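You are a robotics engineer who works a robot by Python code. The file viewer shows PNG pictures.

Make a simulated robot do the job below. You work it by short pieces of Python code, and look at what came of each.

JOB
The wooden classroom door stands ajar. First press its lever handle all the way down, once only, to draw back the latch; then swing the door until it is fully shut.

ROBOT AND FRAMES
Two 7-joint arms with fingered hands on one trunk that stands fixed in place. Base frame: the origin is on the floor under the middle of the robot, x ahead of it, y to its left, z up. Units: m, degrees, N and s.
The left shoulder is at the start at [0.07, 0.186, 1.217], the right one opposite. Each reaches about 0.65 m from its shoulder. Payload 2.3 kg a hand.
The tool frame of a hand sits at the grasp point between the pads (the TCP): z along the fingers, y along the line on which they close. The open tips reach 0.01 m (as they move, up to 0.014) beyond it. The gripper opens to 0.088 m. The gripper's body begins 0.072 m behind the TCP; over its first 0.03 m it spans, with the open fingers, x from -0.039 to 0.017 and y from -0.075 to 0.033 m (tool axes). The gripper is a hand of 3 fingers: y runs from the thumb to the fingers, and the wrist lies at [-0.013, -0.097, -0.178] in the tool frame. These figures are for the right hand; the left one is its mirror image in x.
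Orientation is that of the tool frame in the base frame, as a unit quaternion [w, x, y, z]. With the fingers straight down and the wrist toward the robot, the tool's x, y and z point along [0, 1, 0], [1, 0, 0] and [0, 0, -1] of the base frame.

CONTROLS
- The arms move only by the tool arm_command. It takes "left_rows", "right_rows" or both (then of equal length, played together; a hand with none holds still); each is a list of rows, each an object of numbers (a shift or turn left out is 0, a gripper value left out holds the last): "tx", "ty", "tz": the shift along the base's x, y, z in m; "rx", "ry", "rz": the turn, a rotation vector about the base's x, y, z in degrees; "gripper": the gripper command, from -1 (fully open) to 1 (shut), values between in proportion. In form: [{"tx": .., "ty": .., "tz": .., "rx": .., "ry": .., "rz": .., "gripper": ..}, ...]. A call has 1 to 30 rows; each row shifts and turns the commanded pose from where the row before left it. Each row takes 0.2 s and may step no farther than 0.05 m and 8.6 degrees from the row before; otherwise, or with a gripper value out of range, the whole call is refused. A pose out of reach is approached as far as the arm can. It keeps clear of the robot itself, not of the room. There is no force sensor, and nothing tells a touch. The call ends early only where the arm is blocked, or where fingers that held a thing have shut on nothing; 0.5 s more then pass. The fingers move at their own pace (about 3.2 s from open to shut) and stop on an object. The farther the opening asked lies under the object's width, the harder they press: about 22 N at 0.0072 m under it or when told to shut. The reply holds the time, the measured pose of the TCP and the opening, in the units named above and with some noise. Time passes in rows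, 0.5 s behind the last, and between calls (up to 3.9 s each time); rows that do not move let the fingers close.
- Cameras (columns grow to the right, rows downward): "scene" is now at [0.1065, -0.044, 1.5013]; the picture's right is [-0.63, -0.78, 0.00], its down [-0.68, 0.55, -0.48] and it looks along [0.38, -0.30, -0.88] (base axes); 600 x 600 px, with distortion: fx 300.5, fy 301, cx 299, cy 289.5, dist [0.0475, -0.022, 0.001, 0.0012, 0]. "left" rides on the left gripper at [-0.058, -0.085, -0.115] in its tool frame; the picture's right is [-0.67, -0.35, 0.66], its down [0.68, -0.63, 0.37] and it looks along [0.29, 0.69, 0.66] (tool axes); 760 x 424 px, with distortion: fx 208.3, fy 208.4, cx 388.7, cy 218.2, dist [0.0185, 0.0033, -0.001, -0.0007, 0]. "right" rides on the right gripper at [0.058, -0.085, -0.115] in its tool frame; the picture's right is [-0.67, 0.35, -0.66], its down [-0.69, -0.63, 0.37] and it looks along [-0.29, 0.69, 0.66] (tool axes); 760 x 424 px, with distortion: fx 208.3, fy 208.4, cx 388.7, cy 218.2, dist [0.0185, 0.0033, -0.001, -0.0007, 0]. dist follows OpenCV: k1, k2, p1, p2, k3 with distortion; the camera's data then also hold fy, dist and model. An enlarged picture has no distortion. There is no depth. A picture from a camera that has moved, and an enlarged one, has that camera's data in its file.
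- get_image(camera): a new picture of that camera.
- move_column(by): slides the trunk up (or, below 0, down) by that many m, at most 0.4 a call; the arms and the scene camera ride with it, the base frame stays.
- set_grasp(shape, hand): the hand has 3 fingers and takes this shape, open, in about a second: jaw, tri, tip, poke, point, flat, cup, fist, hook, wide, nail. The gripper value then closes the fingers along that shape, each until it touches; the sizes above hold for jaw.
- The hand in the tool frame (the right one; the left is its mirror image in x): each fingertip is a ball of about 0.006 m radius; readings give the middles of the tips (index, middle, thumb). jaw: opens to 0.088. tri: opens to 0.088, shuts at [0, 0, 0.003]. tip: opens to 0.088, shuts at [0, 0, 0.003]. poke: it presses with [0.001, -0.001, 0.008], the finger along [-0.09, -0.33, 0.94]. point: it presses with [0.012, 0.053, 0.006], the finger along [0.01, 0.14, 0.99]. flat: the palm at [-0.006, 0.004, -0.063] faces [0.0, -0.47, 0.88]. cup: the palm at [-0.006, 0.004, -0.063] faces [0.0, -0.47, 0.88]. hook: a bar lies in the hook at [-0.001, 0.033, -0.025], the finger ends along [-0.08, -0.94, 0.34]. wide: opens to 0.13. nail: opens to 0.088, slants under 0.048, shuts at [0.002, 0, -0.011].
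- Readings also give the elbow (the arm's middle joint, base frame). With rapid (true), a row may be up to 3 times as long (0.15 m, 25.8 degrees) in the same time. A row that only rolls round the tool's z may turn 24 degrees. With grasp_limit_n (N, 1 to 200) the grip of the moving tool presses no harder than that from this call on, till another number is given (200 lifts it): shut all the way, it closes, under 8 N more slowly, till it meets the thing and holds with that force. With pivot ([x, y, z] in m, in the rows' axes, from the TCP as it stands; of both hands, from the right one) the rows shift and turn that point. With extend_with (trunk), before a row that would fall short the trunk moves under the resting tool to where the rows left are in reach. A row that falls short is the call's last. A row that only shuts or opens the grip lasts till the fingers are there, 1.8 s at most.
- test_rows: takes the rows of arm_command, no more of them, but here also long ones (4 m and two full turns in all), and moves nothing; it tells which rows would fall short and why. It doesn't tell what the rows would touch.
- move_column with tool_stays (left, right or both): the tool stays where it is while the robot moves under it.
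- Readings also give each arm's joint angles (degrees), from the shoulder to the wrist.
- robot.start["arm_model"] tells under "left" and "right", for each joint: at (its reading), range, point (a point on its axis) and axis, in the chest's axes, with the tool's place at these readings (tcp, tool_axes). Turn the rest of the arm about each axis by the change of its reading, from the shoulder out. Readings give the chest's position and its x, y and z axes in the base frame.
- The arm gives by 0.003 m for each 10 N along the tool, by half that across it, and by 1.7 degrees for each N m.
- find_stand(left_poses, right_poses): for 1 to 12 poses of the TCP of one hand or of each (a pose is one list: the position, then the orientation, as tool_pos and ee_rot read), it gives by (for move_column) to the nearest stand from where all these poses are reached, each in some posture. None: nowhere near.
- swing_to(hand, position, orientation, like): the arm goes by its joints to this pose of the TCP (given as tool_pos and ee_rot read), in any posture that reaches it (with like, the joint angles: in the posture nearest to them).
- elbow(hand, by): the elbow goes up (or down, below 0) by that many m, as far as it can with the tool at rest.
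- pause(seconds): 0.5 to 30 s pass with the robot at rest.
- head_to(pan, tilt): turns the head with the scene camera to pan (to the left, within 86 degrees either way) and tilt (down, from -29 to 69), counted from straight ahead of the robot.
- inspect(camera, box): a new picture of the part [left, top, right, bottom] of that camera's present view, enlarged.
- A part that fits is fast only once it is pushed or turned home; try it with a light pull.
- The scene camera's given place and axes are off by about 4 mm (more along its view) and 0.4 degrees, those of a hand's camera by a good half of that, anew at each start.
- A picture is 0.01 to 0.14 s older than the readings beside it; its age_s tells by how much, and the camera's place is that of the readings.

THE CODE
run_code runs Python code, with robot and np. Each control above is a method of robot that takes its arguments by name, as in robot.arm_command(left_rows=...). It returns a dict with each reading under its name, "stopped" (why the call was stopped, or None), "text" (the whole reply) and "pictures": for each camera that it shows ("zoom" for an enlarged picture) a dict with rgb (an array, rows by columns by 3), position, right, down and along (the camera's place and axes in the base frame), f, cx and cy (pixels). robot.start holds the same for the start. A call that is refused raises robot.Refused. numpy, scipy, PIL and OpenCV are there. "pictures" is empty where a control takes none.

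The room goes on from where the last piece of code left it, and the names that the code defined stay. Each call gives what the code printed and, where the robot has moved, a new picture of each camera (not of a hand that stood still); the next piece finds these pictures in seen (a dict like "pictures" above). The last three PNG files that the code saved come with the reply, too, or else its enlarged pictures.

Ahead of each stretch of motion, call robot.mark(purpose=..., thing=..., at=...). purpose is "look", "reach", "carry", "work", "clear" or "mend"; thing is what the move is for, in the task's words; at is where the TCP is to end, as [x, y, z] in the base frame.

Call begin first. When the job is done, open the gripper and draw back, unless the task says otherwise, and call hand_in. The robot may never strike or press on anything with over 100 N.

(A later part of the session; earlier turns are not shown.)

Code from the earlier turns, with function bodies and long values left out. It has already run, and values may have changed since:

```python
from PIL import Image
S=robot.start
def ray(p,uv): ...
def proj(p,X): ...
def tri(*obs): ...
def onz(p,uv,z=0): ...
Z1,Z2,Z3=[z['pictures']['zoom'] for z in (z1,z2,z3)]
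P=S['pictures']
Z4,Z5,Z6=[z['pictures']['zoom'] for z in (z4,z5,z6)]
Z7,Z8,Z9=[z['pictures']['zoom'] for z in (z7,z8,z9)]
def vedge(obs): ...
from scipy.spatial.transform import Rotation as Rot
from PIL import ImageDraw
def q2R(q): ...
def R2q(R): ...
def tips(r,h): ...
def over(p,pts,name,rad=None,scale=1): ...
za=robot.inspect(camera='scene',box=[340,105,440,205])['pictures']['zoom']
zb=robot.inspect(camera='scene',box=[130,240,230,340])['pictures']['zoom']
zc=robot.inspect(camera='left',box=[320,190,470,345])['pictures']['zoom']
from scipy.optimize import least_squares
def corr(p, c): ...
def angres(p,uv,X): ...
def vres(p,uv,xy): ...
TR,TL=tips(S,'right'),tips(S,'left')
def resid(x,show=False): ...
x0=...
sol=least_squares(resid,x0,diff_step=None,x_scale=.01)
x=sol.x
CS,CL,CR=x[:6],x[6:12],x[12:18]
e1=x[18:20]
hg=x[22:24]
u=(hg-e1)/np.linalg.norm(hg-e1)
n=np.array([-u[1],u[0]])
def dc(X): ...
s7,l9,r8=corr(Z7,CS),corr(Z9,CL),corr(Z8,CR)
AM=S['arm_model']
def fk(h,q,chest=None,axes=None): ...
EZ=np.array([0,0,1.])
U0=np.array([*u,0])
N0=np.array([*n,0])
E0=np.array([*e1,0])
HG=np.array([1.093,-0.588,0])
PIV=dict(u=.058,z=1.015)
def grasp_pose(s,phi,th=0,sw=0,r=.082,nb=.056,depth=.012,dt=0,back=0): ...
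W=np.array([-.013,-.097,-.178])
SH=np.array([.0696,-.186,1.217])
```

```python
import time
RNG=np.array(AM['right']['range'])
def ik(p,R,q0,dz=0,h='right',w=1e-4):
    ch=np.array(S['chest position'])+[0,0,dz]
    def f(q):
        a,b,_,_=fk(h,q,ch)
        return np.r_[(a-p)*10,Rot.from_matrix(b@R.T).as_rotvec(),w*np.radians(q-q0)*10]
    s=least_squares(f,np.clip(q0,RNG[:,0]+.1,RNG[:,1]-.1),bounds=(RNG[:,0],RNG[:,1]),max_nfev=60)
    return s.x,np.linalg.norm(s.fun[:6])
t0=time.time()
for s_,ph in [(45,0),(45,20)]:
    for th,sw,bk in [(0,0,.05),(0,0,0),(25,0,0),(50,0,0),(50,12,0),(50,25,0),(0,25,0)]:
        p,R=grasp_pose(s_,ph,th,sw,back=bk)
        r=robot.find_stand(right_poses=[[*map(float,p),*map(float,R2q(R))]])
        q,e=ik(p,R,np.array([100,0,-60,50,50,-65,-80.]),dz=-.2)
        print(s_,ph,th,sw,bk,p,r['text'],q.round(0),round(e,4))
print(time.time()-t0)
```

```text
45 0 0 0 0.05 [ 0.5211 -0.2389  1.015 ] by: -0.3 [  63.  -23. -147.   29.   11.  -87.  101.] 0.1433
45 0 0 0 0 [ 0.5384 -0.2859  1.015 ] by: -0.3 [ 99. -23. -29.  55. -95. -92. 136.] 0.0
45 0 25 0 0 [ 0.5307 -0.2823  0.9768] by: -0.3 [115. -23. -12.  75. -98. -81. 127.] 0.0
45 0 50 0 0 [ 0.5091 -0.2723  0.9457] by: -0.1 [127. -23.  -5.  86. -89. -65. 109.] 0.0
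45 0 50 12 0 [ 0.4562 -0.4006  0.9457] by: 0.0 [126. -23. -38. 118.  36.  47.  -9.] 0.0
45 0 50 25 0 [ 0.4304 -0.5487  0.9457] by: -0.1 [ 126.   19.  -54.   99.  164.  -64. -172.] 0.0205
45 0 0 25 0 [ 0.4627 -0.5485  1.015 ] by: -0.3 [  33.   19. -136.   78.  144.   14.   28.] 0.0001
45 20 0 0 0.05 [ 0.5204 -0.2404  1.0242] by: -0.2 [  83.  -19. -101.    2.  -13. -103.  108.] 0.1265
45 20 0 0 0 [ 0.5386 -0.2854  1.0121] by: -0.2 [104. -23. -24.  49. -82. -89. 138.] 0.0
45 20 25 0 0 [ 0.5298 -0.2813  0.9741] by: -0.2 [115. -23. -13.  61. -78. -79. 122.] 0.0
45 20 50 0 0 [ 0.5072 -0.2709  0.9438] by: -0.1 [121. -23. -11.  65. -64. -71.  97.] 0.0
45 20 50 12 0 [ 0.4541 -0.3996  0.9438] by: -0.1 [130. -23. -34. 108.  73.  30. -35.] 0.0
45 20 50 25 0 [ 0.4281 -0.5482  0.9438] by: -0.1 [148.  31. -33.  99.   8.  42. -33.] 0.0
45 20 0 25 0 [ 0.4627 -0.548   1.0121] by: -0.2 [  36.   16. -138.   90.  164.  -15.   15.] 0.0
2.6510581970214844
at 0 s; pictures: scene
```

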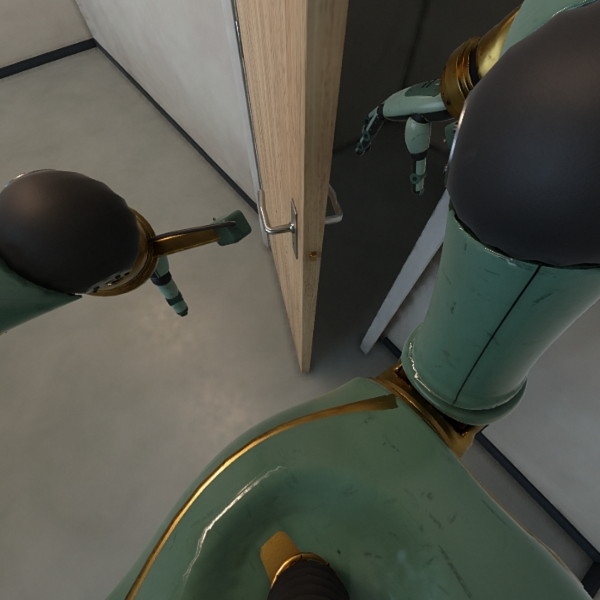

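```python
def swivel_elbow(sh,w,psi,L1=.2300,L2=.2125):
    d=w-sh;D=np.linalg.norm(d);a=d/D
    if D>L1+L2: return None
    c=(L1**2-L2**2+D*D)/(2*D);rr=np.sqrt(L1**2-c*c)
    up=EZ-a*(a@EZ);up/=np.linalg.norm(up);rt=np.cross(a,up)
    return sh+a*c+rr*(np.cos(np.radians(psi))*up+np.sin(np.radians(psi))*rt)
def iks(p,R,psi,q0,dz):
    ch=np.array(S['chest position'])+[0,0,dz]
    el=swivel_elbow(SH+[0,0,dz],p+R@W,psi)
    if el is None: return None,9
    def f(q):
        a,b,pts,_=fk('right',q,ch)
        return np.r_[(a-p)*10,Rot.from_matrix(b@R.T).as_rotvec(),(pts[3]-el)*2]
    s=least_squares(f,q0,max_nfev=60)
    return s.x,np.linalg.norm(s.fun)
def door_dist(X,sw=0):
    X=np.atleast_2d(X);Y=(X-HG)@Rot.from_rotvec(EZ*np.radians(sw)).as_matrix()+HG
    a=(Y-E0)@U0;b=(Y-E0)@N0
    da=np.maximum(np.maximum(-a,a-.78),0);db=np.maximum(np.maximum(b,-.04-b),0)
    return np.hypot(da,db)
def arm_pts(q,dz):
    a,b,pts,_=fk('right',q,np.array(S['chest position'])+[0,0,dz])
    t=np.linspace(0,1,12)[:,None]
    return np.r_[pts[1]*(1-t)+pts[3]*t,pts[3]*(1-t)+pts[5]*t]
for dz in (-.2,-.27):
  for psi in (0,40,80,120,160):
    print('dz',dz,'psi',psi);q=np.array([100,-10,-30-psi*.5,55,85,90,-44.])
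    for th,sw,bk in [(0,0,.04),(0,0,0),(25,0,0),(50,0,0),(50,8,0),(50,16,0),(50,25,0),(25,25,0),(0,25,0),(0,25,.06)]:
        p,R=grasp_pose(45,5,th,sw,back=bk,depth=.018)
        q2,e=iks(p,R,psi,q,dz)
        if q2 is None: print('  out');continue
        q=q2
        print('  ',th,sw,bk,q.round(0),round(e,3),'margin',np.min(np.minimum(q-RNG[:,0],RNG[:,1]-q)).round(0),'door',door_dist(arm_pts(q,dz),sw).min().round(3))
```

```text
9.   2.  52.  59. 105. -48.] 0.0 margin 10.0 door 0.13
   25 0 0 [115. -11.   5.  72.  70.  92. -56.] 0.001 margin 12.0 door 0.144
   50 0 0 [125. -11.   8.  81.  83.  78. -73.] 0.001 margin 12.0 door 0.153
   50 8 0 [136.   2.  -2. 109.  58.  70. -53.] 0.001 margin 25.0 door 0.171
   50 16 0 [142.  17. -20. 116.  24.  64. -39.] 0.001 margin 28.0 door 0.172
   50 25 0 [144.  34. -38.  99. -14.  53. -22.] 0.001 margin 26.0 door 0.172
   25 25 0 [133.  38. -30.  92.  -7.  74. -11.] 0.0 margin 37.0 door 0.169
   0 25 0 [121.  38. -21.  79.   4.  89.   2.] 0.0 margin 26.0 door 0.168
   0 25 0.06 [131.  34. -26. 103.   4. 104.   3.] 0.0 margin 11.0 door 0.212
dz -0.2 psi 40
   0 0 0.04 [ 99.   3.  39.  57.  20. 122. -64.] 0.0 margin -7.0 door 0.117
   0 0 0 [ 97.   7.  38.  52.  17. 116. -63.] 0.001 margin -1.0 door 0.097
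   25 0 0 [107.  10.  38.  72.  35. 111. -71.] 0.001 margin 4.0 door 0.098
   50 0 0 [115.  11.  40.  81.  53. 102. -83.] 0.001 margin 13.0 door 0.103
   50 8 0 [130.  32.  26. 109.  38.  95. -75.] 0.001 margin 20.0 door 0.123
   50 16 0 [149.  49.  -0. 116.  16.  76. -74.] 0.001 margin 21.0 door 0.164
   50 25 0 [167.  59. -27.  99. -13.  45. -63.] 0.001 margin 3.0 door 0.172
   25 25 0 [149.  63. -13.  92. -24.  66. -41.] 0.001 margin 21.0 door 0.169
   0 25 0 [125.  63.   8.  79. -25.  84. -24.] 0.0 margin 31.0 door 0.168
   0 25 0.06 [146.  63. -11. 103. -26.  97. -30.] 0.0 margin 18.0 door 0.212
dz -0.2 psi 80
   0 0 0.04 [ 83.  12.  77.  57. -27. 121. -87.] 0.001 margin -6.0 door 0.098
   0 0 0 [ 83.  16.  78.  52. -27. 114. -83.] 0.001 margin 1.0 door 0.081
   25 0 0 [ 87.  22.  77.  72.  -8. 116. -97.] 0.001 margin -1.0 door 0.077
   50 0 0 [  93.   24.   78.   81.   15.  117. -107.] 0.001 margin -2.0 door 0.078
   50 8 0 [  97.   53.   74.  109.   10.  109. -107.] 0.001 margin 6.0 door 0.101
   50 16 0 [ 115.   79.   55.  116.    3.   82. -109.] 0.001 margin 28.0 door 0.153
   50 25 0 [  54.   97.  116.   99.   -3.   41. -109.] 0.001 margin 31.0 door 0.172
   25 25 0 [ 21.  89. 145.  92. -36.  51. -71.] 0.001 margin 2.0 door 0.169
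   0 25 0 [ 62.  79. 101.  79. -50.  68. -45.] 0.001 margin 46.0 door 0.168
   0 25 0.06 [168.  93.  -7. 103. -49.  77. -55.] 0.001 margin 2.0 door 0.212
dz -0.2 psi 120
   0 0 0.04 [ 70.  -0. -64. -33. 115. 102. -89.] 0.001 margin -35.0 door 0.109
   0 0 0 [ 71.   3. -62. -28. 115.  96. -84.] 0.001 margin -30.0 door 0.09
   25 0 0 [  70.    8.  -62.  -48.  133.   97. -110.] 0.001 margin -50.0 door 0.089
   50 0 0 [  73.   10.  -62.  -57.  154.  103. -130.] 0.0 margin -59.0 door 0.09
   50 8 0 [  61.   36.  -52.  -85.  158.   93. -137.] 0.0 margin -87.0 door 0.114
   50 16 0 [  41.   57.  -28.  -92.  168.   67. -142.] 0.001 margin -94.0 door 0.161
   50 25 0 [  20.   68.    0.  -75.  191.   30. -160.] 0.001 margin -77.0 door 0.172
   25 25 0 [ 25.  62.  -8. -68. 129.  24. -89.] 0.001 margin -70.0 door 0.169
   0 25 0 [ 38.  57. -22. -56.  95.  42. -42.] 0.001 margin -58.0 door 0.168
   0 25 0.06 [ 16.  58.  -4. -79. 106.  46. -59.] 0.001 margin -81.0 door 0.212
dz -0.2 psi 160
   0 0 0.04 [  53.   -3. -207.   57.  256.   87. -102.] 0.001 margin -92.0 door 0.141
   0 0 0 [  54.    1. -204.   52.  257.   83.  -97.] 0.001 margin -93.0 door 0.116
   25 0 0 [  49.    2. -205.   71.  278.   83. -129.] 0.001 margin -114.0 door 0.125
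   50 0 0 [  50.    2. -205.   81.  297.   95. -155.] 0.0 margin -133.0 door 0.131
   50 8 0 [  34.   17. -191.  109.  312.   85. -169.] 0.0 margin -148.0 door 0.157
   50 16 0 [  22.   28. -167.  116.  338.   69. -179.] 0.0 margin -174.0 door 0.172
   50 25 0 [  16.   39. -145.   99.  374.   48. -200.] 0.0 margin -210.0 door 0.172
   25 25 0 [  17.   36. -149.   92.  355.   21. -170.] 0.001 margin -191.0 door 0.169
   0 25 0 [  23.   35. -156.   79.  440.  -18. -244.] 0.001 margin -276.0 door 0.168
   0 25 0.06 [  10.   29. -150.  103.  471.  -20. -277.] 0.001 margin -307.0 door 0.212
dz -0.27 psi 0
   0 0 0.04 [118. -13.   7.  62.  60. 106. -54.] 0.001 margin 9.0 door 0.158
   0 0 0 [116.  -8.   4.  59.  57. 101. -53.] 0.001 margin 14.0 door 0.13
   25 0 0 [127. -10.   7.  74.  70.  89. -65.] 0.001 margin 13.0 door 0.144
   50 0 0 [136. -10.  10.  81.  86.  76. -85.] 0.001 margin 13.0 door 0.153
   50 8 0 [150.   1.  -2. 109.  63.  63. -66.] 0.001 margin 20.0 door 0.172
   50 16 0 [156.  11. -23. 115.  28.  51. -47.] 0.001 margin 14.0 door 0.172
   50 25 0 [155.  26. -43.  98. -18.  41. -18.] 0.001 margin 15.0 door 0.172
   25 25 0 [146.  30. -37.  94.  -8.  64.  -9.] 0.0 margin 24.0 door 0.169
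   0 25 0 [136.  33. -29.  84.   4.  81.   1.] 0.0 margin 34.0 door 0.168
   0 25 0.06 [146.  27. -34. 108.   4.  93.   2.] 0.0 margin 22.0 door 0.212
dz -0.27 psi 40
   0 0 0.04 [110.   5.  41.  62.  19. 120. -72.] 0.001 margin -5.0 door 0.114
   0 0 0 [109.   9.  40.  59.  17. 114. -70.] 0.001 margin 1.0 door 0.093
   25 0 0 [118.  11.  40.  74.  36. 109. -80.] 0.001 margin 6.0 door 0.1
   50 0 0 [125.  13.  42.  81.  56. 101. -94.] 0.001 margin 14.0 door 0.109
   50 8 0 [143.  32.  25. 109.  45.  90. -86.] 0.001 margin 25.0 door 0.136
   50 16 0 [164.  43.  -3. 115.  27.  67. -83.] 0.001 margin 6.0 door 0.169
   50 25 0 [176.  50. -29.  98.  -2.  35. -69.] 0.001 margin -6.0 door 0.172
   25 25 0 [165.  55. -21.  94. -17.  57. -43.] 0.001 margin 5.0 door 0.169
   0 25 0 [147.  57.  -6.  84. -20.  77. -27.] 0.0 margin 23.0 door 0.168
   0 25 0.06 [165.  55. -21. 108. -19.  88. -31.] 0.0 margin 5.0 door 0.212
dz -0.27 psi 80
   0 0 0.04 [ 93.  15.  79.  62. -27. 118. -96.] 0.001 margin -3.0 door 0.091
   0 0 0 [ 92.  19.  79.  59. -26. 112. -92.] 0.001 margin 3.0 door 0.074
   25 0 0 [  97.   23.   79.   74.   -6.  115. -105.] 0.001 margin -0.0 door 0.075
   50 0 0 [ 103.   24.   81.   81.   18.  118. -116.] 0.001 margin -3.0 door 0.081
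   50 8 0 [ 112.   53.   73.  109.   18.  108. -115.] 0.001 margin 7.0 door 0.104
   50 16 0 [ 147.   74.   35.  115.   17.   80. -117.] 0.001 margin 23.0 door 0.156
   50 25 0 [  27.  104.  151.   98.   16.   39. -121.] 0.001 margin -4.0 door 0.172
   25 25 0 [  9.  98. 165.  94. -21.  47. -79.] 0.001 margin -18.0 door 0.169
   0 25 0 [-62.  99. 233.  84. -40.  62. -52.] 0.001 margin -86.0 door 0.168
   0 25 0.06 [-335.   96.  506.  107.  -37.   73.  -61.] 0.001 margin -359.0 door 0.212
dz -0.27 psi 120
   0 0 0.04 [  79.    1.  -62.  -39.  116.   98. -100.] 0.001 margin -41.0 door 0.1
   0 0 0 [ 79.   5. -61. -35. 117.  92. -95.] 0.001 margin -37.0 door 0.082
   25 0 0 [  79.    9.  -60.  -50.  136.   95. -120.] 0.001 margin -52.0 door 0.083
   50 0 0 [  83.   10.  -59.  -57.  156.  104. -140.] 0.0 margin -59.0 door 0.086
   50 8 0 [  75.   36.  -52.  -85.  165.   97. -147.] 0.0 margin -87.0 door 0.105
   50 16 0 [  63.   60.  -38.  -92.  181.   73. -151.] 0.001 margin -94.0 door 0.155
   50 25 0 [  45.   76.  -16.  -74.  207.   38. -171.] 0.001 margin -76.0 door 0.172
   25 25 0 [  41.   70.  -17.  -70.  159.   25. -115.] 0.001 margin -72.0 door 0.169
   0 25 0 [ 51.  63. -28. -60. 111.  36. -58.] 0.001 margin -62.0 door 0.168
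   0 25 0.06 [ 27.  66.  -7. -84. 125.  42. -76.] 0.001 margin -86.0 door 0.212
dz -0.27 psi 160
   0 0 0.04 [  60.   -3. -205.   62.  259.   82. -114.] 0.001 margin -95.0 door 0.137
   0 0 0 [  61.    1. -202.   59.  261.   78. -109.] 0.001 margin -97.0 door 0.112
   25 0 0 [  58.    1. -203.   74.  282.   82. -141.] 0.001 margin -118.0 door 0.122
   50 0 0 [  61.    0. -203.   80.  298.   97. -165.] 0.0 margin -134.0 door 0.128
   50 8 0 [  48.   17. -191.  108.  317.   92. -179.] 0.0 margin -153.0 door 0.149
   50 16 0 [  37.   33. -171.  115.  345.   81. -186.] 0.0 margin -181.0 door 0.171
   50 25 0 [  28.   48. -150.   98.  377.   60. -200.] 0.0 margin -213.0 door 0.172
   25 25 0 [  26.   44. -152.   94.  363.   34. -176.] 0.0 margin -199.0 door 0.169
   0 25 0 [  31.   41. -159.   84.  303.   18. -106.] 0.001 margin -139.0 door 0.168
   0 25 0.06 [  19.   37. -151.  107.  324.   27. -129.] 0.001 margin -160.0 door 0.212
at 0 s; pictures: none, as the robot has not moved
```

```python
from scipy.spatial.transform import Slerp
import itertools
GS,GP,DZ=47,12,-.22
HP=[(np.array(c),0) for c in itertools.product((-.024,.02),(-.057,.062),(-.109,-.05,.009))]+[(np.array(c),0) for c in itertools.product((-.039,.017),(-.075,.033),(-.102,-.072))]+[(W,.035),(W*.75,.04),(np.array([.058,-.085,-.115]),.025)]
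def hand_clear(p,R,sw=0): return min(door_dist(p+R@c,sw)[0]-r for c,r in HP)
def mkrows(poses,grip=None):
    rows=[]
    for i,((p0,R0),(p1,R1)) in enumerate(zip(poses[:-1],poses[1:])):
        d=p1-p0;rv=Rot.from_matrix(R1@R0.T).as_rotvec(degrees=True)
        r=dict(zip(('tx','ty','tz','rx','ry','rz'),map(float,[*d,*rv])))
        if grip is not None: r['gripper']=float(grip[i] if np.ndim(grip) else grip)
        rows.append(r)
    return rows
def bez(P_,t):
    P_=[np.array(a,float) for a in P_]
    while len(P_)>1: P_=[a*(1-t)+b*t for a,b in zip(P_[:-1],P_[1:])]
    return P_[0]
def ease(N,k=.2):
    t=(np.arange(N)+.5)/N;v=np.minimum(1,np.minimum(t,1-t)/k);return np.r_[0,np.cumsum(v)/v.sum()]
def dls(p,R,q,dz=0):
    ch=np.array(S['chest position'])+[0,0,dz];q=q.copy()
    for _ in range(30):
        a,b,pts,ax=fk('right',q,ch)
        e=np.r_[(p-a)*4,Rot.from_matrix(R@b.T).as_rotvec()]
        if np.linalg.norm(e)<1e-4:break
        J=np.r_[np.cross(ax,a-pts).T*4,ax.T]
        q+=np.degrees(J.T@np.linalg.solve(J@J.T+1e-3*np.eye(6),e))*.7
    return q
p0=np.array(S['right_tool_pos']);R0=q2R(S['right_ee_rot'])
_,Rpre=grasp_pose(55,GP)
ppre=E0+U0*.108+N0*.102+EZ*1.02
pA=ppre-[0,0,DZ]
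print('pre',ppre,'rot',Rot.from_matrix(Rpre@R0.T).as_rotvec(degrees=True))
sl=Slerp([0,1],Rot.from_matrix([R0,Rpre]))
T=ease(22,.15)
pathA=[(bez([p0,[.26,-.2,1.21],[.36,-.15,1.21],pA],t),sl(min(1,t**1.15)).as_matrix()) for t in T]
q=np.array(S['right_joint angles'])
for p,R in pathA:
    q=dls(p,R,q);pts=fk('right',q)[2]
    print(p.round(3),'w',(p+R@W).round(3),'el',pts[3].round(2),q.round(0),round(hand_clear(p,R),3))
rowsA=mkrows(pathA)
pl0=np.array(S['left_tool_pos']);Rl0=q2R(S['left_ee_rot'])
TLft=np.r_[ease(12,.25),np.ones(10)]
rowsL=mkrows([(pl0+t*np.array([.01,.2,0]),Rl0) for t in TLft])
print(max(np.linalg.norm([r['rx'],r['ry'],r['rz']]) for r in rowsA))
r=robot.test_rows(right_rows=rowsA,left_rows=rowsL);print({k:v for k,v in r.items() if k!='pictures'})
```

```text
pre [ 0.5245 -0.2194  1.02  ] rot [-36.6108 -79.6209 -55.9752]
[ 0.3   -0.342  1.226] w [ 0.203 -0.355  1.404] el [ 0.12 -0.16  1.44] [169. -11. -65. 112.  53. -65. -83.] 0.019
[ 0.299 -0.338  1.225] w [ 0.201 -0.351  1.403] el [ 0.12 -0.16  1.44] [170. -12. -65. 113.  54. -64. -83.] 0.017
[ 0.296 -0.328  1.224] w [ 0.194 -0.338  1.4  ] el [ 0.11 -0.14  1.44] [171. -16. -64. 117.  55. -63. -84.] 0.01
[ 0.293 -0.312  1.223] w [ 0.184 -0.315  1.394] el [ 0.1  -0.12  1.44] [174. -21. -63. 124.  58. -60. -85.] 0.013
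[ 0.291 -0.293  1.221] w [ 0.172 -0.286  1.385] el [ 0.09 -0.09  1.43] [177. -29. -61. 132.  63. -57. -86.] 0.021
[ 0.291 -0.274  1.219] w [ 0.162 -0.257  1.375] el [ 0.08 -0.06  1.41] [180. -37. -58. 139.  69. -55. -86.] 0.017
[ 0.294 -0.258  1.218] w [ 0.156 -0.23   1.364] el [ 0.07 -0.04  1.39] [183. -46. -55. 145.  75. -54. -85.] 0.02
[ 0.298 -0.243  1.216] w [ 0.152 -0.204  1.352] el [ 0.07 -0.01  1.36] [185. -56. -51. 150.  82. -54. -82.] 0.023
[ 0.305 -0.23   1.216] w [ 0.151 -0.179  1.339] el [0.07 0.02 1.32] [186. -67. -46. 153.  88. -55. -77.] 0.025
[ 0.313 -0.219  1.215] w [ 0.154 -0.155  1.325] el [0.08 0.04 1.27] [187. -80. -42. 155.  94. -57. -69.] 0.024
[ 0.323 -0.209  1.215] w [ 0.161 -0.134  1.311] el [0.09 0.04 1.22] [187. -94. -40. 155.  98. -60. -57.] 0.023
[ 0.335 -0.201  1.216] w [ 0.17  -0.114  1.296] el [0.09 0.04 1.17] [ 184. -106.  -39.  153.  100.  -59.  -45.] 0.024
[ 0.349 -0.195  1.216] w [ 0.184 -0.097  1.28 ] el [0.09 0.03 1.14] [ 181. -114.  -38.  150.   99.  -56.  -32.] 0.027
[ 0.365 -0.191  1.218] w [ 0.201 -0.081  1.265] el [0.09 0.02 1.12] [ 180. -119.  -36.  146.   97.  -50.  -19.] 0.032
[ 0.382 -0.189  1.219] w [ 0.221 -0.068  1.249] el [0.09 0.01 1.1 ] [ 180. -122.  -31.  140.   92.  -43.   -5.] 0.039
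[ 0.401 -0.189  1.221] w [ 0.245 -0.058  1.234] el [0.1  0.01 1.09] [ 184. -125.  -24.  133.   84.  -39.   10.] 0.045
[ 0.421 -0.19   1.224] w [ 0.273 -0.051  1.219] el [ 0.12 -0.01  1.08] [ 191. -130.  -17.  125.   75.  -39.   26.] 0.051
[ 0.443 -0.193  1.227] w [ 0.304 -0.047  1.204] el [ 0.14 -0.03  1.07] [ 198. -137.  -11.  116.   69.  -43.   40.] 0.055
[ 0.465 -0.199  1.23 ] w [ 0.338 -0.045  1.191] el [ 0.17 -0.05  1.06] [ 206. -144.   -8.  105.   63.  -49.   53.] 0.059
[ 0.49  -0.206  1.234] w [ 0.376 -0.047  1.179] el [ 0.2  -0.07  1.06] [ 214. -151.   -6.   92.   59.  -56.   65.] 0.062
[ 0.509 -0.213  1.237] w [ 0.406 -0.051  1.17 ] el [ 0.22 -0.09  1.07] [ 220. -156.   -5.   81.   56.  -62.   74.] 0.064
[ 0.52  -0.218  1.239] w [ 0.425 -0.054  1.166] el [ 0.23 -0.1   1.08] [ 225. -158.   -4.   72.   55.  -66.   79.] 0.065
[ 0.524 -0.219  1.24 ] w [ 0.431 -0.056  1.164] el [ 0.24 -0.1   1.09] [ 226. -159.   -4.   69.   55.  -67.   81.] 0.065
6.285807487515053
{'stopped': None, 'text': "right hand would fall short: row 3, 4, 5, 6, 7, 8, 9, 10, 11, 12, 13, 14, 15, 16, 17, 18, 19 (row 3: the arm would meet the robot's body; short by 0.009 m and 1.0 degrees; another posture of the arm reaches the last pose; with extend_with the robot looks for a place from which the rows are in reach)\nleft fingertips at the last pose, as now bent (base frame): [[0.405, 0.168, 1.208], [0.406, 0.182, 1.207], [0.306, 0.173, 1.209]]\nright fingertips at the last pose, as now bent (base frame): [[0.524, -0.228, 1.289], [0.513, -0.236, 1.288], [0.528, -0.211, 1.192]]", 'right hand would fall short': "row 3, 4, 5, 6, 7, 8, 9, 10, 11, 12, 13, 14, 15, 16, 17, 18, 19 (row 3: the arm would meet the robot's body; short by 0.009 m and 1.0 degrees; another posture of the arm reaches the last pose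; with extend_with the robot looks for a place from which the rows are in reach)", 'left fingertips at the last pose, as now bent (base frame)': [[0.405, 0.168, 1.208], [0.406, 0.182, 1.207], [0.306, 0.173, 1.209]], 'right fingertips at the last pose, as now bent (base frame)': [[0.524, -0.228, 1.289], [0.513, -0.236, 1.288], [0.528, -0.211, 1.192]]}
at 0 s; pictures: scene
```

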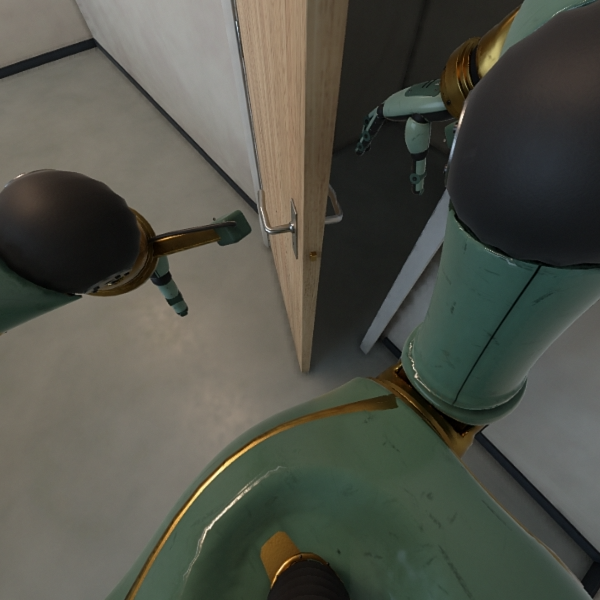

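```python
def fkv(Q,dz=0,h='right'):
    m=AM[h];N=len(Q);R=np.tile(np.eye(3),(N,1,1));t=np.zeros((N,3));pts=[]
    for i in range(7):
        p=np.array(m['point'][i]);a=np.array(m['axis'][i]);a=a/np.linalg.norm(a)
        pts.append(R@p+t)
        Ri=Rot.from_rotvec(np.radians(Q[:,i]-m['at'][i])[:,None]*a).as_matrix()
        t=t+np.einsum('nij,nj->ni',R,p-Ri@p);R=R@Ri
    tcp=R@np.array(m['tcp'])+t;Rt=R@np.array(m['tool_axes']).T
    c=np.array(S['chest position'])+[0,0,dz];A=np.array(S['chest axes']).T
    return tcp@A.T+c,A@Rt,np.stack(pts,1)@A.T+c
HC=np.array([c for c,r in HP]);HR=np.array([r for c,r in HP])
def sd_door(X):
    a=(X-E0)@U0;b=(X-E0)@N0
    da=np.maximum(-a,a-.78);db=np.maximum(b,-.04-b)
    return np.hypot(np.maximum(da,0),np.maximum(db,0))+np.minimum(np.maximum(da,db),0)
def sd_torso(X):
    d=np.abs(X-[0.02,0,.9])-[.07,.1,.36];return np.linalg.norm(np.maximum(d,0),axis=-1)-.05
q_s=np.array(S['right_joint angles']);q_s[0]=170
q_e,_=iks(ppre,Rpre,3,np.array([108,-9,2,52,60,98,-48.]),DZ);print(q_e)
NA=24;TT=np.linspace(0,1,NA+1)
from math import comb
BB=np.array([[comb(6,k)*t**k*(1-t)**(6-k) for k in range(7)] for t in TT])
def costA(x):
    Q=BB@np.r_[[q_s],x.reshape(5,7),[q_e]]
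    p,R,pts=fkv(Q)
    X=p[:,None]+np.einsum('nij,kj->nki',R,HC)
    need=np.minimum(.05,.022+TT*.2)[:,None]
    res=[np.maximum(0,need-(sd_door(X)-HR)).ravel()*60]
    res.append(np.maximum(0,.04-(sd_torso(X)-HR)).ravel()*30)
    mg=np.minimum(8,TT*60)[:,None]
    res.append(np.maximum(0,np.maximum(RNG[:,0]+mg-Q,Q-RNG[:,1]+mg)).ravel()*.1)
    res.append(np.maximum(0,.19-np.linalg.norm(pts[:,3]-[.05,0,1.5],axis=1))*30)
    res.append(np.diff(np.radians(Q),axis=0).ravel()*1.0)
    res.append(np.diff(p,axis=0).ravel()*12)
    res.append(np.diff(R,axis=0).ravel()*1.0)
    return np.concatenate(res)
xi=np.array([q_s+(q_e-q_s)*k/6 for k in range(1,6)]);xi[:,3]=[120,125,125,110,90];xi[:,2]=[-50,-20,0,10,10];xi[:,5]=[-65,-50,-10,50,90]
so=least_squares(costA,xi.ravel(),max_nfev=150);print(so.cost)
CPA=np.r_[[q_s],so.x.reshape(5,7),[q_e]]
QA=BB@CPA;pp,RR,pts=fkv(QA)
for i in range(NA+1): print(pp[i].round(3),'w',pts[i,5].round(3),'el',pts[i,3].round(2),'z',RR[i][:,2].round(2),QA[i].round(0),round(hand_clear(pp[i],RR[i]),3))
```

```text
[116.5394 -16.1799  11.2218  69.4384  62.5857 108.8251 -38.2474]
1.9889507477561594
[ 0.295 -0.341  1.228] w [ 0.198 -0.353  1.405] el [ 0.12 -0.16  1.44] z [ 0. -0. -1.] [170. -12. -66. 112.  53. -65. -83.] 0.02
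[ 0.27  -0.324  1.204] w [ 0.179 -0.358  1.382] el [ 0.13 -0.16  1.44] z [-0.01  0.04 -1.  ] [167. -12. -72. 119.  56. -73. -99.] 0.038
[ 0.262 -0.299  1.186] w [ 0.175 -0.351  1.362] el [ 0.14 -0.16  1.43] z [-0.    0.05 -1.  ] [ 165.  -13.  -72.  125.   58.  -78. -111.] 0.038
[ 0.263 -0.275  1.17 ] w [ 0.182 -0.341  1.344] el [ 0.14 -0.15  1.43] z [ 0.    0.06 -1.  ] [ 163.  -14.  -69.  129.   60.  -79. -120.] 0.045
[ 0.269 -0.254  1.155] w [ 0.196 -0.329  1.329] el [ 0.15 -0.15  1.43] z [-0.01  0.06 -1.  ] [ 162.  -15.  -64.  132.   62.  -78. -125.] 0.052
[ 0.277 -0.237  1.139] w [ 0.213 -0.314  1.315] el [ 0.15 -0.14  1.43] z [-0.03  0.05 -1.  ] [ 162.  -15.  -57.  134.   65.  -74. -126.] 0.054
[ 0.289 -0.224  1.125] w [ 0.23  -0.298  1.304] el [ 0.15 -0.14  1.43] z [-0.05  0.02 -1.  ] [ 162.  -15.  -49.  134.   68.  -68. -125.] 0.05
[ 0.305 -0.214  1.113] w [ 0.248 -0.281  1.296] el [ 0.16 -0.14  1.43] z [-0.07 -0.01 -1.  ] [ 162.  -15.  -41.  133.   71.  -61. -122.] 0.049
[ 0.323 -0.206  1.104] w [ 0.264 -0.262  1.289] el [ 0.16 -0.14  1.42] z [-0.07 -0.05 -1.  ] [ 162.  -15.  -33.  132.   74.  -52. -117.] 0.052
[ 0.344 -0.2    1.098] w [ 0.278 -0.243  1.285] el [ 0.16 -0.14  1.42] z [-0.07 -0.09 -0.99] [ 162.  -15.  -26.  130.   77.  -43. -111.] 0.055
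[ 0.366 -0.195  1.096] w [ 0.291 -0.223  1.283] el [ 0.16 -0.14  1.42] z [-0.05 -0.12 -0.99] [ 162.  -15.  -20.  128.   80.  -33. -104.] 0.05
[ 0.387 -0.192  1.098] w [ 0.301 -0.204  1.281] el [ 0.16 -0.14  1.42] z [-0.02 -0.15 -0.99] [162. -14. -14. 126.  82. -23. -97.] 0.05
[ 0.406 -0.191  1.102] w [ 0.309 -0.185  1.281] el [ 0.16 -0.13  1.42] z [ 0.02 -0.19 -0.98] [162. -14.  -9. 124.  83. -12. -90.] 0.052
[ 0.423 -0.192  1.109] w [ 0.316 -0.167  1.28 ] el [ 0.16 -0.13  1.42] z [ 0.06 -0.23 -0.97] [162. -14.  -4. 122.  84.  -1. -84.] 0.05
[ 0.438 -0.195  1.118] w [ 0.321 -0.15   1.278] el [ 0.16 -0.13  1.42] z [ 0.11 -0.29 -0.95] [161. -14.   0. 120.  84.  10. -78.] 0.05
[ 0.451 -0.199  1.129] w [ 0.326 -0.134  1.275] el [ 0.17 -0.13  1.42] z [ 0.16 -0.35 -0.92] [160. -14.   4. 118.  83.  21. -73.] 0.052
[ 0.464 -0.203  1.141] w [ 0.331 -0.119  1.27 ] el [ 0.17 -0.13  1.41] z [ 0.22 -0.42 -0.88] [158. -14.   8. 115.  82.  31. -68.] 0.055
[ 0.475 -0.206  1.154] w [ 0.337 -0.105  1.262] el [ 0.18 -0.13  1.41] z [ 0.28 -0.49 -0.83] [155. -14.  10. 113.  80.  42. -63.] 0.06
[ 0.486 -0.209  1.168] w [ 0.343 -0.093  1.253] el [ 0.19 -0.12  1.4 ] z [ 0.34 -0.56 -0.76] [152. -14.  13. 110.  78.  53. -59.] 0.066
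[ 0.497 -0.21   1.182] w [ 0.352 -0.081  1.241] el [ 0.21 -0.12  1.39] z [ 0.4  -0.62 -0.68] [148. -15.  14. 106.  75.  64. -54.] 0.072
[ 0.506 -0.212  1.194] w [ 0.363 -0.072  1.228] el [ 0.22 -0.12  1.38] z [ 0.45 -0.67 -0.59] [142. -15.  16. 101.  73.  74. -50.] 0.073
[ 0.513 -0.215  1.206] w [ 0.377 -0.064  1.213] el [ 0.24 -0.12  1.36] z [ 0.48 -0.72 -0.49] [137. -15.  16.  95.  71.  84. -46.] 0.07
[ 0.518 -0.218  1.216] w [ 0.394 -0.059  1.196] el [ 0.25 -0.12  1.34] z [ 0.5  -0.77 -0.38] [130. -15.  15.  88.  69.  94. -43.] 0.065
[ 0.521 -0.221  1.227] w [ 0.412 -0.057  1.179] el [ 0.26 -0.12  1.32] z [ 0.51 -0.82 -0.26] [123. -15.  14.  80.  66. 102. -40.] 0.062
[ 0.524 -0.219  1.24 ] w [ 0.431 -0.056  1.164] el [ 0.28 -0.12  1.29] z [ 0.51 -0.85 -0.12] [117. -16.  11.  69.  63. 109. -38.] 0.065
at 0 s; pictures: none, as the robot has not moved
```

```python
DZ=-.17
_,Rpre=grasp_pose(54,25)
ppre=E0+U0*.11+N0*.106+EZ*1.028
q_e,_=iks(ppre,Rpre,5,np.array([108,-9,2,52,60,98,-48.]),DZ);print(q_e)
so=least_squares(costA,so.x,max_nfev=200);print(so.cost)
CPA=np.r_[[q_s],so.x.reshape(5,7),[q_e]]
tf=np.linspace(0,1,401);Bf=np.array([[comb(6,k)*t**k*(1-t)**(6-k) for k in range(7)] for t in tf])
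Qf=Bf@CPA;pf,Rf,ptf=fkv(Qf)
ds=np.sqrt((np.linalg.norm(np.diff(pf,axis=0),axis=1)/.03)**2+(Rot.from_matrix(Rf[1:]@Rf[:-1].transpose(0,2,1)).magnitude()/np.radians(7))**2)
sc=np.r_[0,np.cumsum(ds)];print(sc[-1])
NR=24
idx=[int(np.argmin(abs(sc-s_*sc[-1]))) for s_ in ease(NR,.1)]
off=p0-pf[0]
pathA=[(pf[i]+off*(1-k/NR),Rf[i]) for k,i in enumerate(idx)]
for (p,R),i in zip(pathA,idx): print(p.round(3),'cam',(p+R@HC[-1]).round(2),Qf[i].round(0),round(hand_clear(p,R),3))
rowsA=mkrows(pathA)
print(max(np.linalg.norm([r['rx'],r['ry'],r['rz']]) for r in rowsA))
TLft=np.r_[ease(12,.25),np.ones(NR-12)]
rowsL=mkrows([(pl0+t*np.array([.01,.18,0]),Rl0) for t in TLft])
print(robot.test_rows(right_rows=rowsA,left_rows=rowsL)['text'])
later=[grasp_pose(GS,GP,th,sw,depth=.018) for th,sw in [(0,0),(25,0),(50,0),(50,12),(50,25),(0,25)]]
later=[(p-[0,0,DZ],R) for p,R in later]
print(robot.test_rows(right_rows=mkrows(pathA+later),left_rows=rowsL+[{'tx':0.}]*6)['text'])
```

```text
[109.2612 -18.0777  11.3822  58.0396  71.1855 107.2266 -32.0734]
2.014420639345462
32.00011003419439
[ 0.3   -0.342  1.226] cam [ 0.21 -0.28  1.34] [170. -12. -66. 112.  53. -65. -83.] 0.019
[ 0.293 -0.34   1.221] cam [ 0.21 -0.28  1.34] [169. -12. -67. 114.  54. -67. -86.] 0.019
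[ 0.28  -0.331  1.209] cam [ 0.19 -0.29  1.33] [168. -12. -70. 117.  55. -71. -94.] 0.027
[ 0.268 -0.314  1.194] cam [ 0.17 -0.28  1.31] [ 166.  -13.  -73.  122.   57.  -75. -105.] 0.038
[ 0.265 -0.292  1.179] cam [ 0.17 -0.28  1.3 ] [ 164.  -13.  -72.  127.   59.  -78. -115.] 0.035
[ 0.268 -0.267  1.162] cam [ 0.17 -0.27  1.28] [ 163.  -14.  -67.  131.   61.  -79. -122.] 0.046
[ 0.278 -0.243  1.142] cam [ 0.18 -0.25  1.26] [ 162.  -15.  -58.  133.   64.  -75. -126.] 0.052
[ 0.297 -0.221  1.118] cam [ 0.2  -0.23  1.24] [ 162.  -15.  -46.  134.   68.  -65. -124.] 0.047
[ 0.327 -0.207  1.101] cam [ 0.23 -0.2   1.22] [ 162.  -15.  -33.  132.   74.  -51. -116.] 0.051
[ 0.353 -0.2    1.095] cam [ 0.26 -0.18  1.21] [ 162.  -15.  -24.  130.   78.  -39. -108.] 0.05
[ 0.377 -0.196  1.095] cam [ 0.28 -0.15  1.21] [ 162.  -14.  -17.  128.   81.  -27. -100.] 0.047
[ 0.399 -0.195  1.097] cam [ 0.31 -0.13  1.2 ] [162. -14. -11. 125.  83. -16. -92.] 0.05
[ 0.417 -0.196  1.102] cam [ 0.33 -0.12  1.2 ] [161. -14.  -6. 123.  85.  -5. -85.] 0.049
[ 0.434 -0.199  1.109] cam [ 0.35 -0.11  1.2 ] [160. -14.  -2. 120.  86.   7. -78.] 0.049
[ 0.449 -0.203  1.117] cam [ 0.37 -0.1   1.19] [158. -14.   3. 118.  86.  19. -72.] 0.051
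[ 0.463 -0.207  1.127] cam [ 0.39 -0.09  1.19] [156. -14.   6. 114.  85.  31. -65.] 0.057
[ 0.476 -0.21   1.137] cam [ 0.41 -0.08  1.18] [152. -14.  10. 111.  84.  43. -60.] 0.065
[ 0.49  -0.211  1.148] cam [ 0.43 -0.07  1.18] [147. -14.  13. 106.  82.  56. -54.] 0.065
[ 0.502 -0.212  1.158] cam [ 0.45 -0.07  1.18] [142. -14.  15. 101.  80.  67. -49.] 0.065
[ 0.512 -0.213  1.168] cam [ 0.47 -0.06  1.17] [135. -14.  16.  94.  78.  78. -44.] 0.063
[ 0.519 -0.216  1.175] cam [ 0.49 -0.06  1.17] [129. -14.  17.  86.  77.  87. -40.] 0.059
[ 0.523 -0.22   1.182] cam [ 0.51 -0.07  1.17] [122. -15.  16.  78.  75.  96. -36.] 0.054
[ 0.526 -0.222  1.19 ] cam [ 0.52 -0.07  1.17] [115. -16.  14.  67.  73. 103. -33.] 0.052
[ 0.527 -0.219  1.196] cam [ 0.53 -0.07  1.17] [111. -18.  12.  60.  72. 106. -32.] 0.055
[ 0.528 -0.217  1.198] cam [ 0.53 -0.07  1.17] [109. -18.  11.  58.  71. 107. -32.] 0.057
10.282625055377203
right hand would fall short: row 8 (row 8: the arm would meet the robot's body; short by 0.012 m and 2.0 degrees; another posture of the arm reaches the last pose; with extend_with the robot looks for a place from which the rows are in reach)
left fingertips at the last pose, as now bent (base frame): [[0.405, 0.148, 1.208], [0.406, 0.162, 1.207], [0.306, 0.153, 1.209]]
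right fingertips at the last pose, as now bent (base frame): [[0.524, -0.235, 1.244], [0.512, -0.242, 1.24], [0.536, -0.198, 1.153]]
right hand would fall short: row 8 (row 8: the arm would meet the robot's body; short by 0.012 m and 2.0 degrees; another posture of the arm reaches the last pose; with extend_with the robot looks for a place from which the rows are in reach)
left fingertips at the last pose, as now bent (base frame): [[0.405, 0.148, 1.208], [0.406, 0.162, 1.207], [0.306, 0.153, 1.209]]
right fingertips at the last pose, as now bent (base frame): [[0.471, -0.56, 1.231], [0.462, -0.571, 1.23], [0.467, -0.542, 1.133]]
at 0 s; pictures: scene
```

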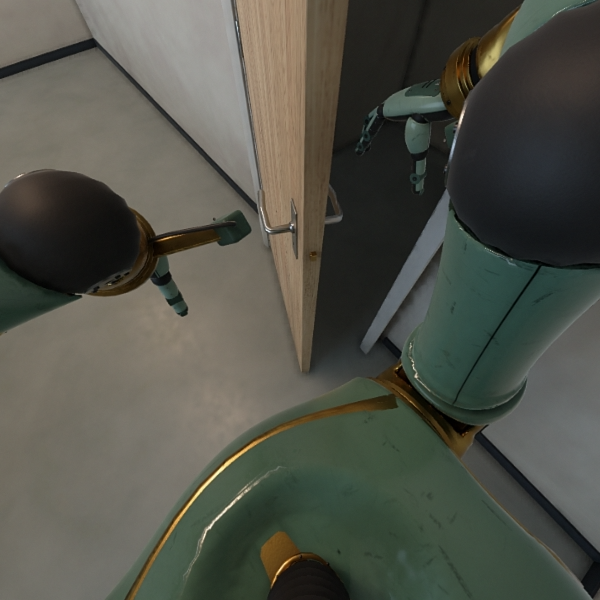

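```python
def build(q4max,q2min,camd,NR=30):
    def c2(x):
        Q=BB@np.r_[[q_s],x.reshape(5,7),[q_e]]
        p,R,pts=fkv(Q);cam=p+R@HC[-1]
        return np.r_[costA(x),np.maximum(0,Q[:,3]-q4max)*.2,np.maximum(0,q2min-Q[2:16,1])*.2,np.maximum(0,camd-np.linalg.norm(cam-(pts[:,1]*.7+pts[:,3]*.3),axis=1))*40]
    s2=least_squares(c2,so.x,max_nfev=200)
    Qf=Bf@np.r_[[q_s],s2.x.reshape(5,7),[q_e]];pf,Rf,ptf=fkv(Qf)
    ds=np.sqrt((np.linalg.norm(np.diff(pf,axis=0),axis=1)/.04)**2+(Rot.from_matrix(Rf[1:]@Rf[:-1].transpose(0,2,1)).magnitude()/np.radians(7))**2)
    sc=np.r_[0,np.cumsum(ds)]
    idx=[int(np.argmin(abs(sc-s_*sc[-1]))) for s_ in ease(NR,.08)]
    off=p0-pf[0]
    path=[(pf[i]+off*(1-k/NR),Rf[i]) for k,i in enumerate(idx)]
    return path,Qf[idx],s2.cost
TLft=np.r_[ease(14,.25),np.ones(30-14)]
rowsL=mkrows([(pl0+t*np.array([.01,.18,0]),Rl0) for t in TLft])
cands={}
for a in [(131,-13,.12),(128,-11,.13),(125,-9,.14),(135,-8,.1)]:
    path,Q,c=build(*a);rows=mkrows(path);cands[a]=(path,Q)
    print(a,round(c,2),'clear',np.round([hand_clear(*x) for x in path],3),'maxrot',max(np.linalg.norm([r['rx'],r['ry'],r['rz']]) for r in rows),'minz',min(p[2] for p,R in path))
    print(robot.test_rows(right_rows=rows,left_rows=rowsL)['text'].split('\n')[0])
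```

```text
(131, -13, 0.12) 2.04 clear [0.019 0.019 0.024 0.04  0.035 0.037 0.046 0.051 0.047 0.049 0.053 0.048
 0.047 0.049 0.051 0.049 0.049 0.05  0.054 0.059 0.066 0.066 0.065 0.064
 0.062 0.059 0.056 0.053 0.054 0.056 0.057] maxrot 7.965648417979081 minz 1.091619264416792
right hand would fall short: row 11 (row 11: the arm would meet the robot's body; short by 0.02 m and 7.0 degrees; another posture of the arm reaches the last pose; with extend_with the robot looks for a place from which the rows are in reach)
(128, -11, 0.13) 2.09 clear [0.019 0.019 0.024 0.039 0.035 0.037 0.045 0.05  0.047 0.048 0.05  0.047
 0.046 0.048 0.052 0.052 0.049 0.049 0.05  0.055 0.063 0.066 0.065 0.064
 0.061 0.058 0.056 0.054 0.054 0.056 0.057] maxrot 8.447374543587737 minz 1.0874523857487512
right hand would fall short: row 10 (row 10: the arm would meet the robot's body; short by 0.007 m and 2.0 degrees; another posture of the arm reaches the last pose; with extend_with the robot looks for a place from which the rows are in reach)
(125, -9, 0.14) 2.23 clear [0.019 0.019 0.023 0.037 0.036 0.035 0.042 0.046 0.047 0.05  0.046 0.045
 0.047 0.05  0.054 0.053 0.05  0.049 0.051 0.056 0.062 0.069 0.073 0.07
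 0.067 0.063 0.059 0.057 0.056 0.057 0.057] maxrot 8.701915365791166 minz 1.0861554309164243
right hand would fall short: row 11 (row 11: the arm would meet the robot's body; short by 0.021 m and 6.0 degrees; another posture of the arm reaches the last pose; with extend_with the robot looks for a place from which the rows are in reach)
(135, -8, 0.1) 2.11 clear [0.019 0.019 0.022 0.035 0.035 0.036 0.044 0.051 0.048 0.048 0.052 0.049
 0.047 0.048 0.051 0.049 0.049 0.05  0.053 0.058 0.065 0.065 0.064 0.063
 0.061 0.059 0.056 0.054 0.054 0.056 0.057] maxrot 7.926432472156701 minz 1.083905927382139
right hand would fall short: row 12 (row 12: the arm would meet the robot's body; short by 0.017 m and 6.0 degrees; another posture of the arm reaches the last pose; with extend_with the robot looks for a place from which the rows are in reach)
at 0 s; pictures: scene
```

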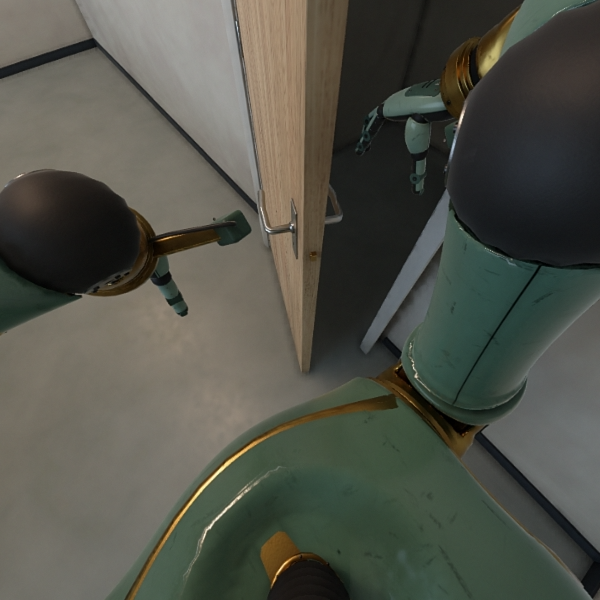

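```python
path,Q=cands[(131,-13,.12)]
for i in range(6,20): print(i,path[i][0].round(3),(path[i][0]+path[i][1]@W).round(3),Q[i].round(0))
def tst(path,left=True):
    rows=mkrows(path)
    kw=dict(right_rows=rows)
    if left: kw['left_rows']=rowsL[:len(rows)]
    return robot.test_rows(**kw)['text'].split('\n')[0][:170]
bump=np.array([np.sin(np.pi*min(1,k/22))**2 for k in range(31)])
def var(path,dp=(0,0,0),rv=(0,0,0)):
    return [(p+b*np.array(dp),Rot.from_rotvec(b*np.array(rv,float),degrees=True).as_matrix()@R) for (p,R),b in zip(path,bump)]
print('noleft',tst(path,False))
for dp,rv in [((0,0,-.03),(0,0,0)),((0,0,.03),(0,0,0)),((0,0,0),(0,0,15)),((0,0,0),(0,0,-15)),((0,0,0),(10,0,0)),((0,0,0),(-10,0,0)),((0,0,0),(0,10,0)),((0,0,0),(0,-10,0))]:
    v=var(path,dp,rv);print(dp,rv,round(min(hand_clear(*x) for x in v[4:]),3),tst(v))
```

```text
6 [ 0.267 -0.274  1.165] [ 0.195 -0.344  1.341] [ 163.  -13.  -67.  128.   58.  -79. -123.]
7 [ 0.273 -0.254  1.147] [ 0.213 -0.331  1.325] [ 162.  -13.  -60.  130.   60.  -77. -126.]
8 [ 0.288 -0.233  1.125] [ 0.239 -0.308  1.307] [ 162.  -13.  -49.  131.   63.  -69. -125.]
9 [ 0.311 -0.216  1.106] [ 0.264 -0.278  1.293] [ 162.  -13.  -37.  131.   67.  -57. -119.]
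10 [ 0.334 -0.207  1.096] [ 0.279 -0.254  1.286] [ 162.  -13.  -28.  130.   71.  -46. -112.]
11 [ 0.354 -0.201  1.092] [ 0.29  -0.234  1.282] [ 163.  -13.  -22.  129.   74.  -36. -105.]
12 [ 0.371 -0.198  1.092] [ 0.297 -0.218  1.28 ] [163. -13. -17. 128.  77. -27. -99.]
13 [ 0.387 -0.197  1.093] [ 0.303 -0.202  1.278] [162. -13. -12. 126.  79. -19. -94.]
14 [ 0.403 -0.197  1.096] [ 0.309 -0.187  1.276] [162. -13.  -8. 125.  81. -10. -88.]
15 [ 0.416 -0.198  1.1  ] [ 0.315 -0.173  1.274] [161. -13.  -4. 123.  83.  -1. -83.]
16 [ 0.429 -0.2    1.105] [ 0.32  -0.158  1.272] [160. -13.  -1. 121.  84.   8. -77.]
17 [ 0.442 -0.202  1.112] [ 0.326 -0.144  1.268] [159. -13.   3. 119.  84.  17. -72.]
18 [ 0.453 -0.204  1.119] [ 0.331 -0.13   1.264] [157. -13.   6. 117.  85.  26. -68.]
19 [ 0.465 -0.207  1.127] [ 0.338 -0.116  1.258] [154. -13.   9. 114.  84.  36. -63.]
noleft right hand would fall short: row 11, 21 (row 11: the arm would meet the robot's body; short by 0.02 m and 7.0 degrees; another posture of the arm reaches the last pose; w
(0, 0, -0.03) (0, 0, 0) 0.035 right hand would fall short: row 12 (row 12: the arm would meet the robot's body; short by 0.009 m and 4.0 degrees; another posture of the arm reaches the last pose; with
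(0, 0, 0.03) (0, 0, 0) 0.035 right hand would fall short: row 10, 13, 17, 18, 19, 20, 21, 22, 23, 24, 25, 26, 27, 28, 29, 30 (row 10: the arm would meet the robot's body; short by 0.024 m and 6.0 deg
(0, 0, 0) (0, 0, 15) 0.034 right hand would fall short: row 16, 17, 18, 19, 20, 21, 22, 23, 24, 25, 26, 27, 28, 29, 30 (row 16: the arm would meet the robot's body; short by 0.005 m and 3.0 degrees
(0, 0, 0) (0, 0, -15) 0.036 right hand would fall short: row 9, 13, 16 (row 9: the arm would meet the robot's body; short by 0.01 m and 1.0 degrees; another posture of the arm reaches the last pose;
(0, 0, 0) (10, 0, 0) 0.034 right hand would fall short: row 15 (row 15: the arm would meet the robot's body; short by 0.014 m and 7.0 degrees; another posture of the arm reaches the last pose; with
(0, 0, 0) (-10, 0, 0) 0.034 right hand would fall short: row 9, 11, 12, 14, 15, 16, 17, 18, 19, 20, 21, 22, 23, 24, 25, 26, 27, 28, 29, 30 (row 9: the arm would meet the robot's body; short by 0.034
(0, 0, 0) (0, 10, 0) 0.027 right hand would fall short: row 11, 18 (row 11: the arm would meet the robot's body; short by 0.008 m and 3.0 degrees; another posture of the arm reaches the last pose; 
(0, 0, 0) (0, -10, 0) 0.035 right hand would fall short: row 10, 15, 17, 18, 19, 20, 21, 22, 23, 24, 25, 26, 27, 28, 29 (row 10: the arm would meet the robot's body; short by 0.017 m and 4.0 degrees
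at 0 s; pictures: scene
```

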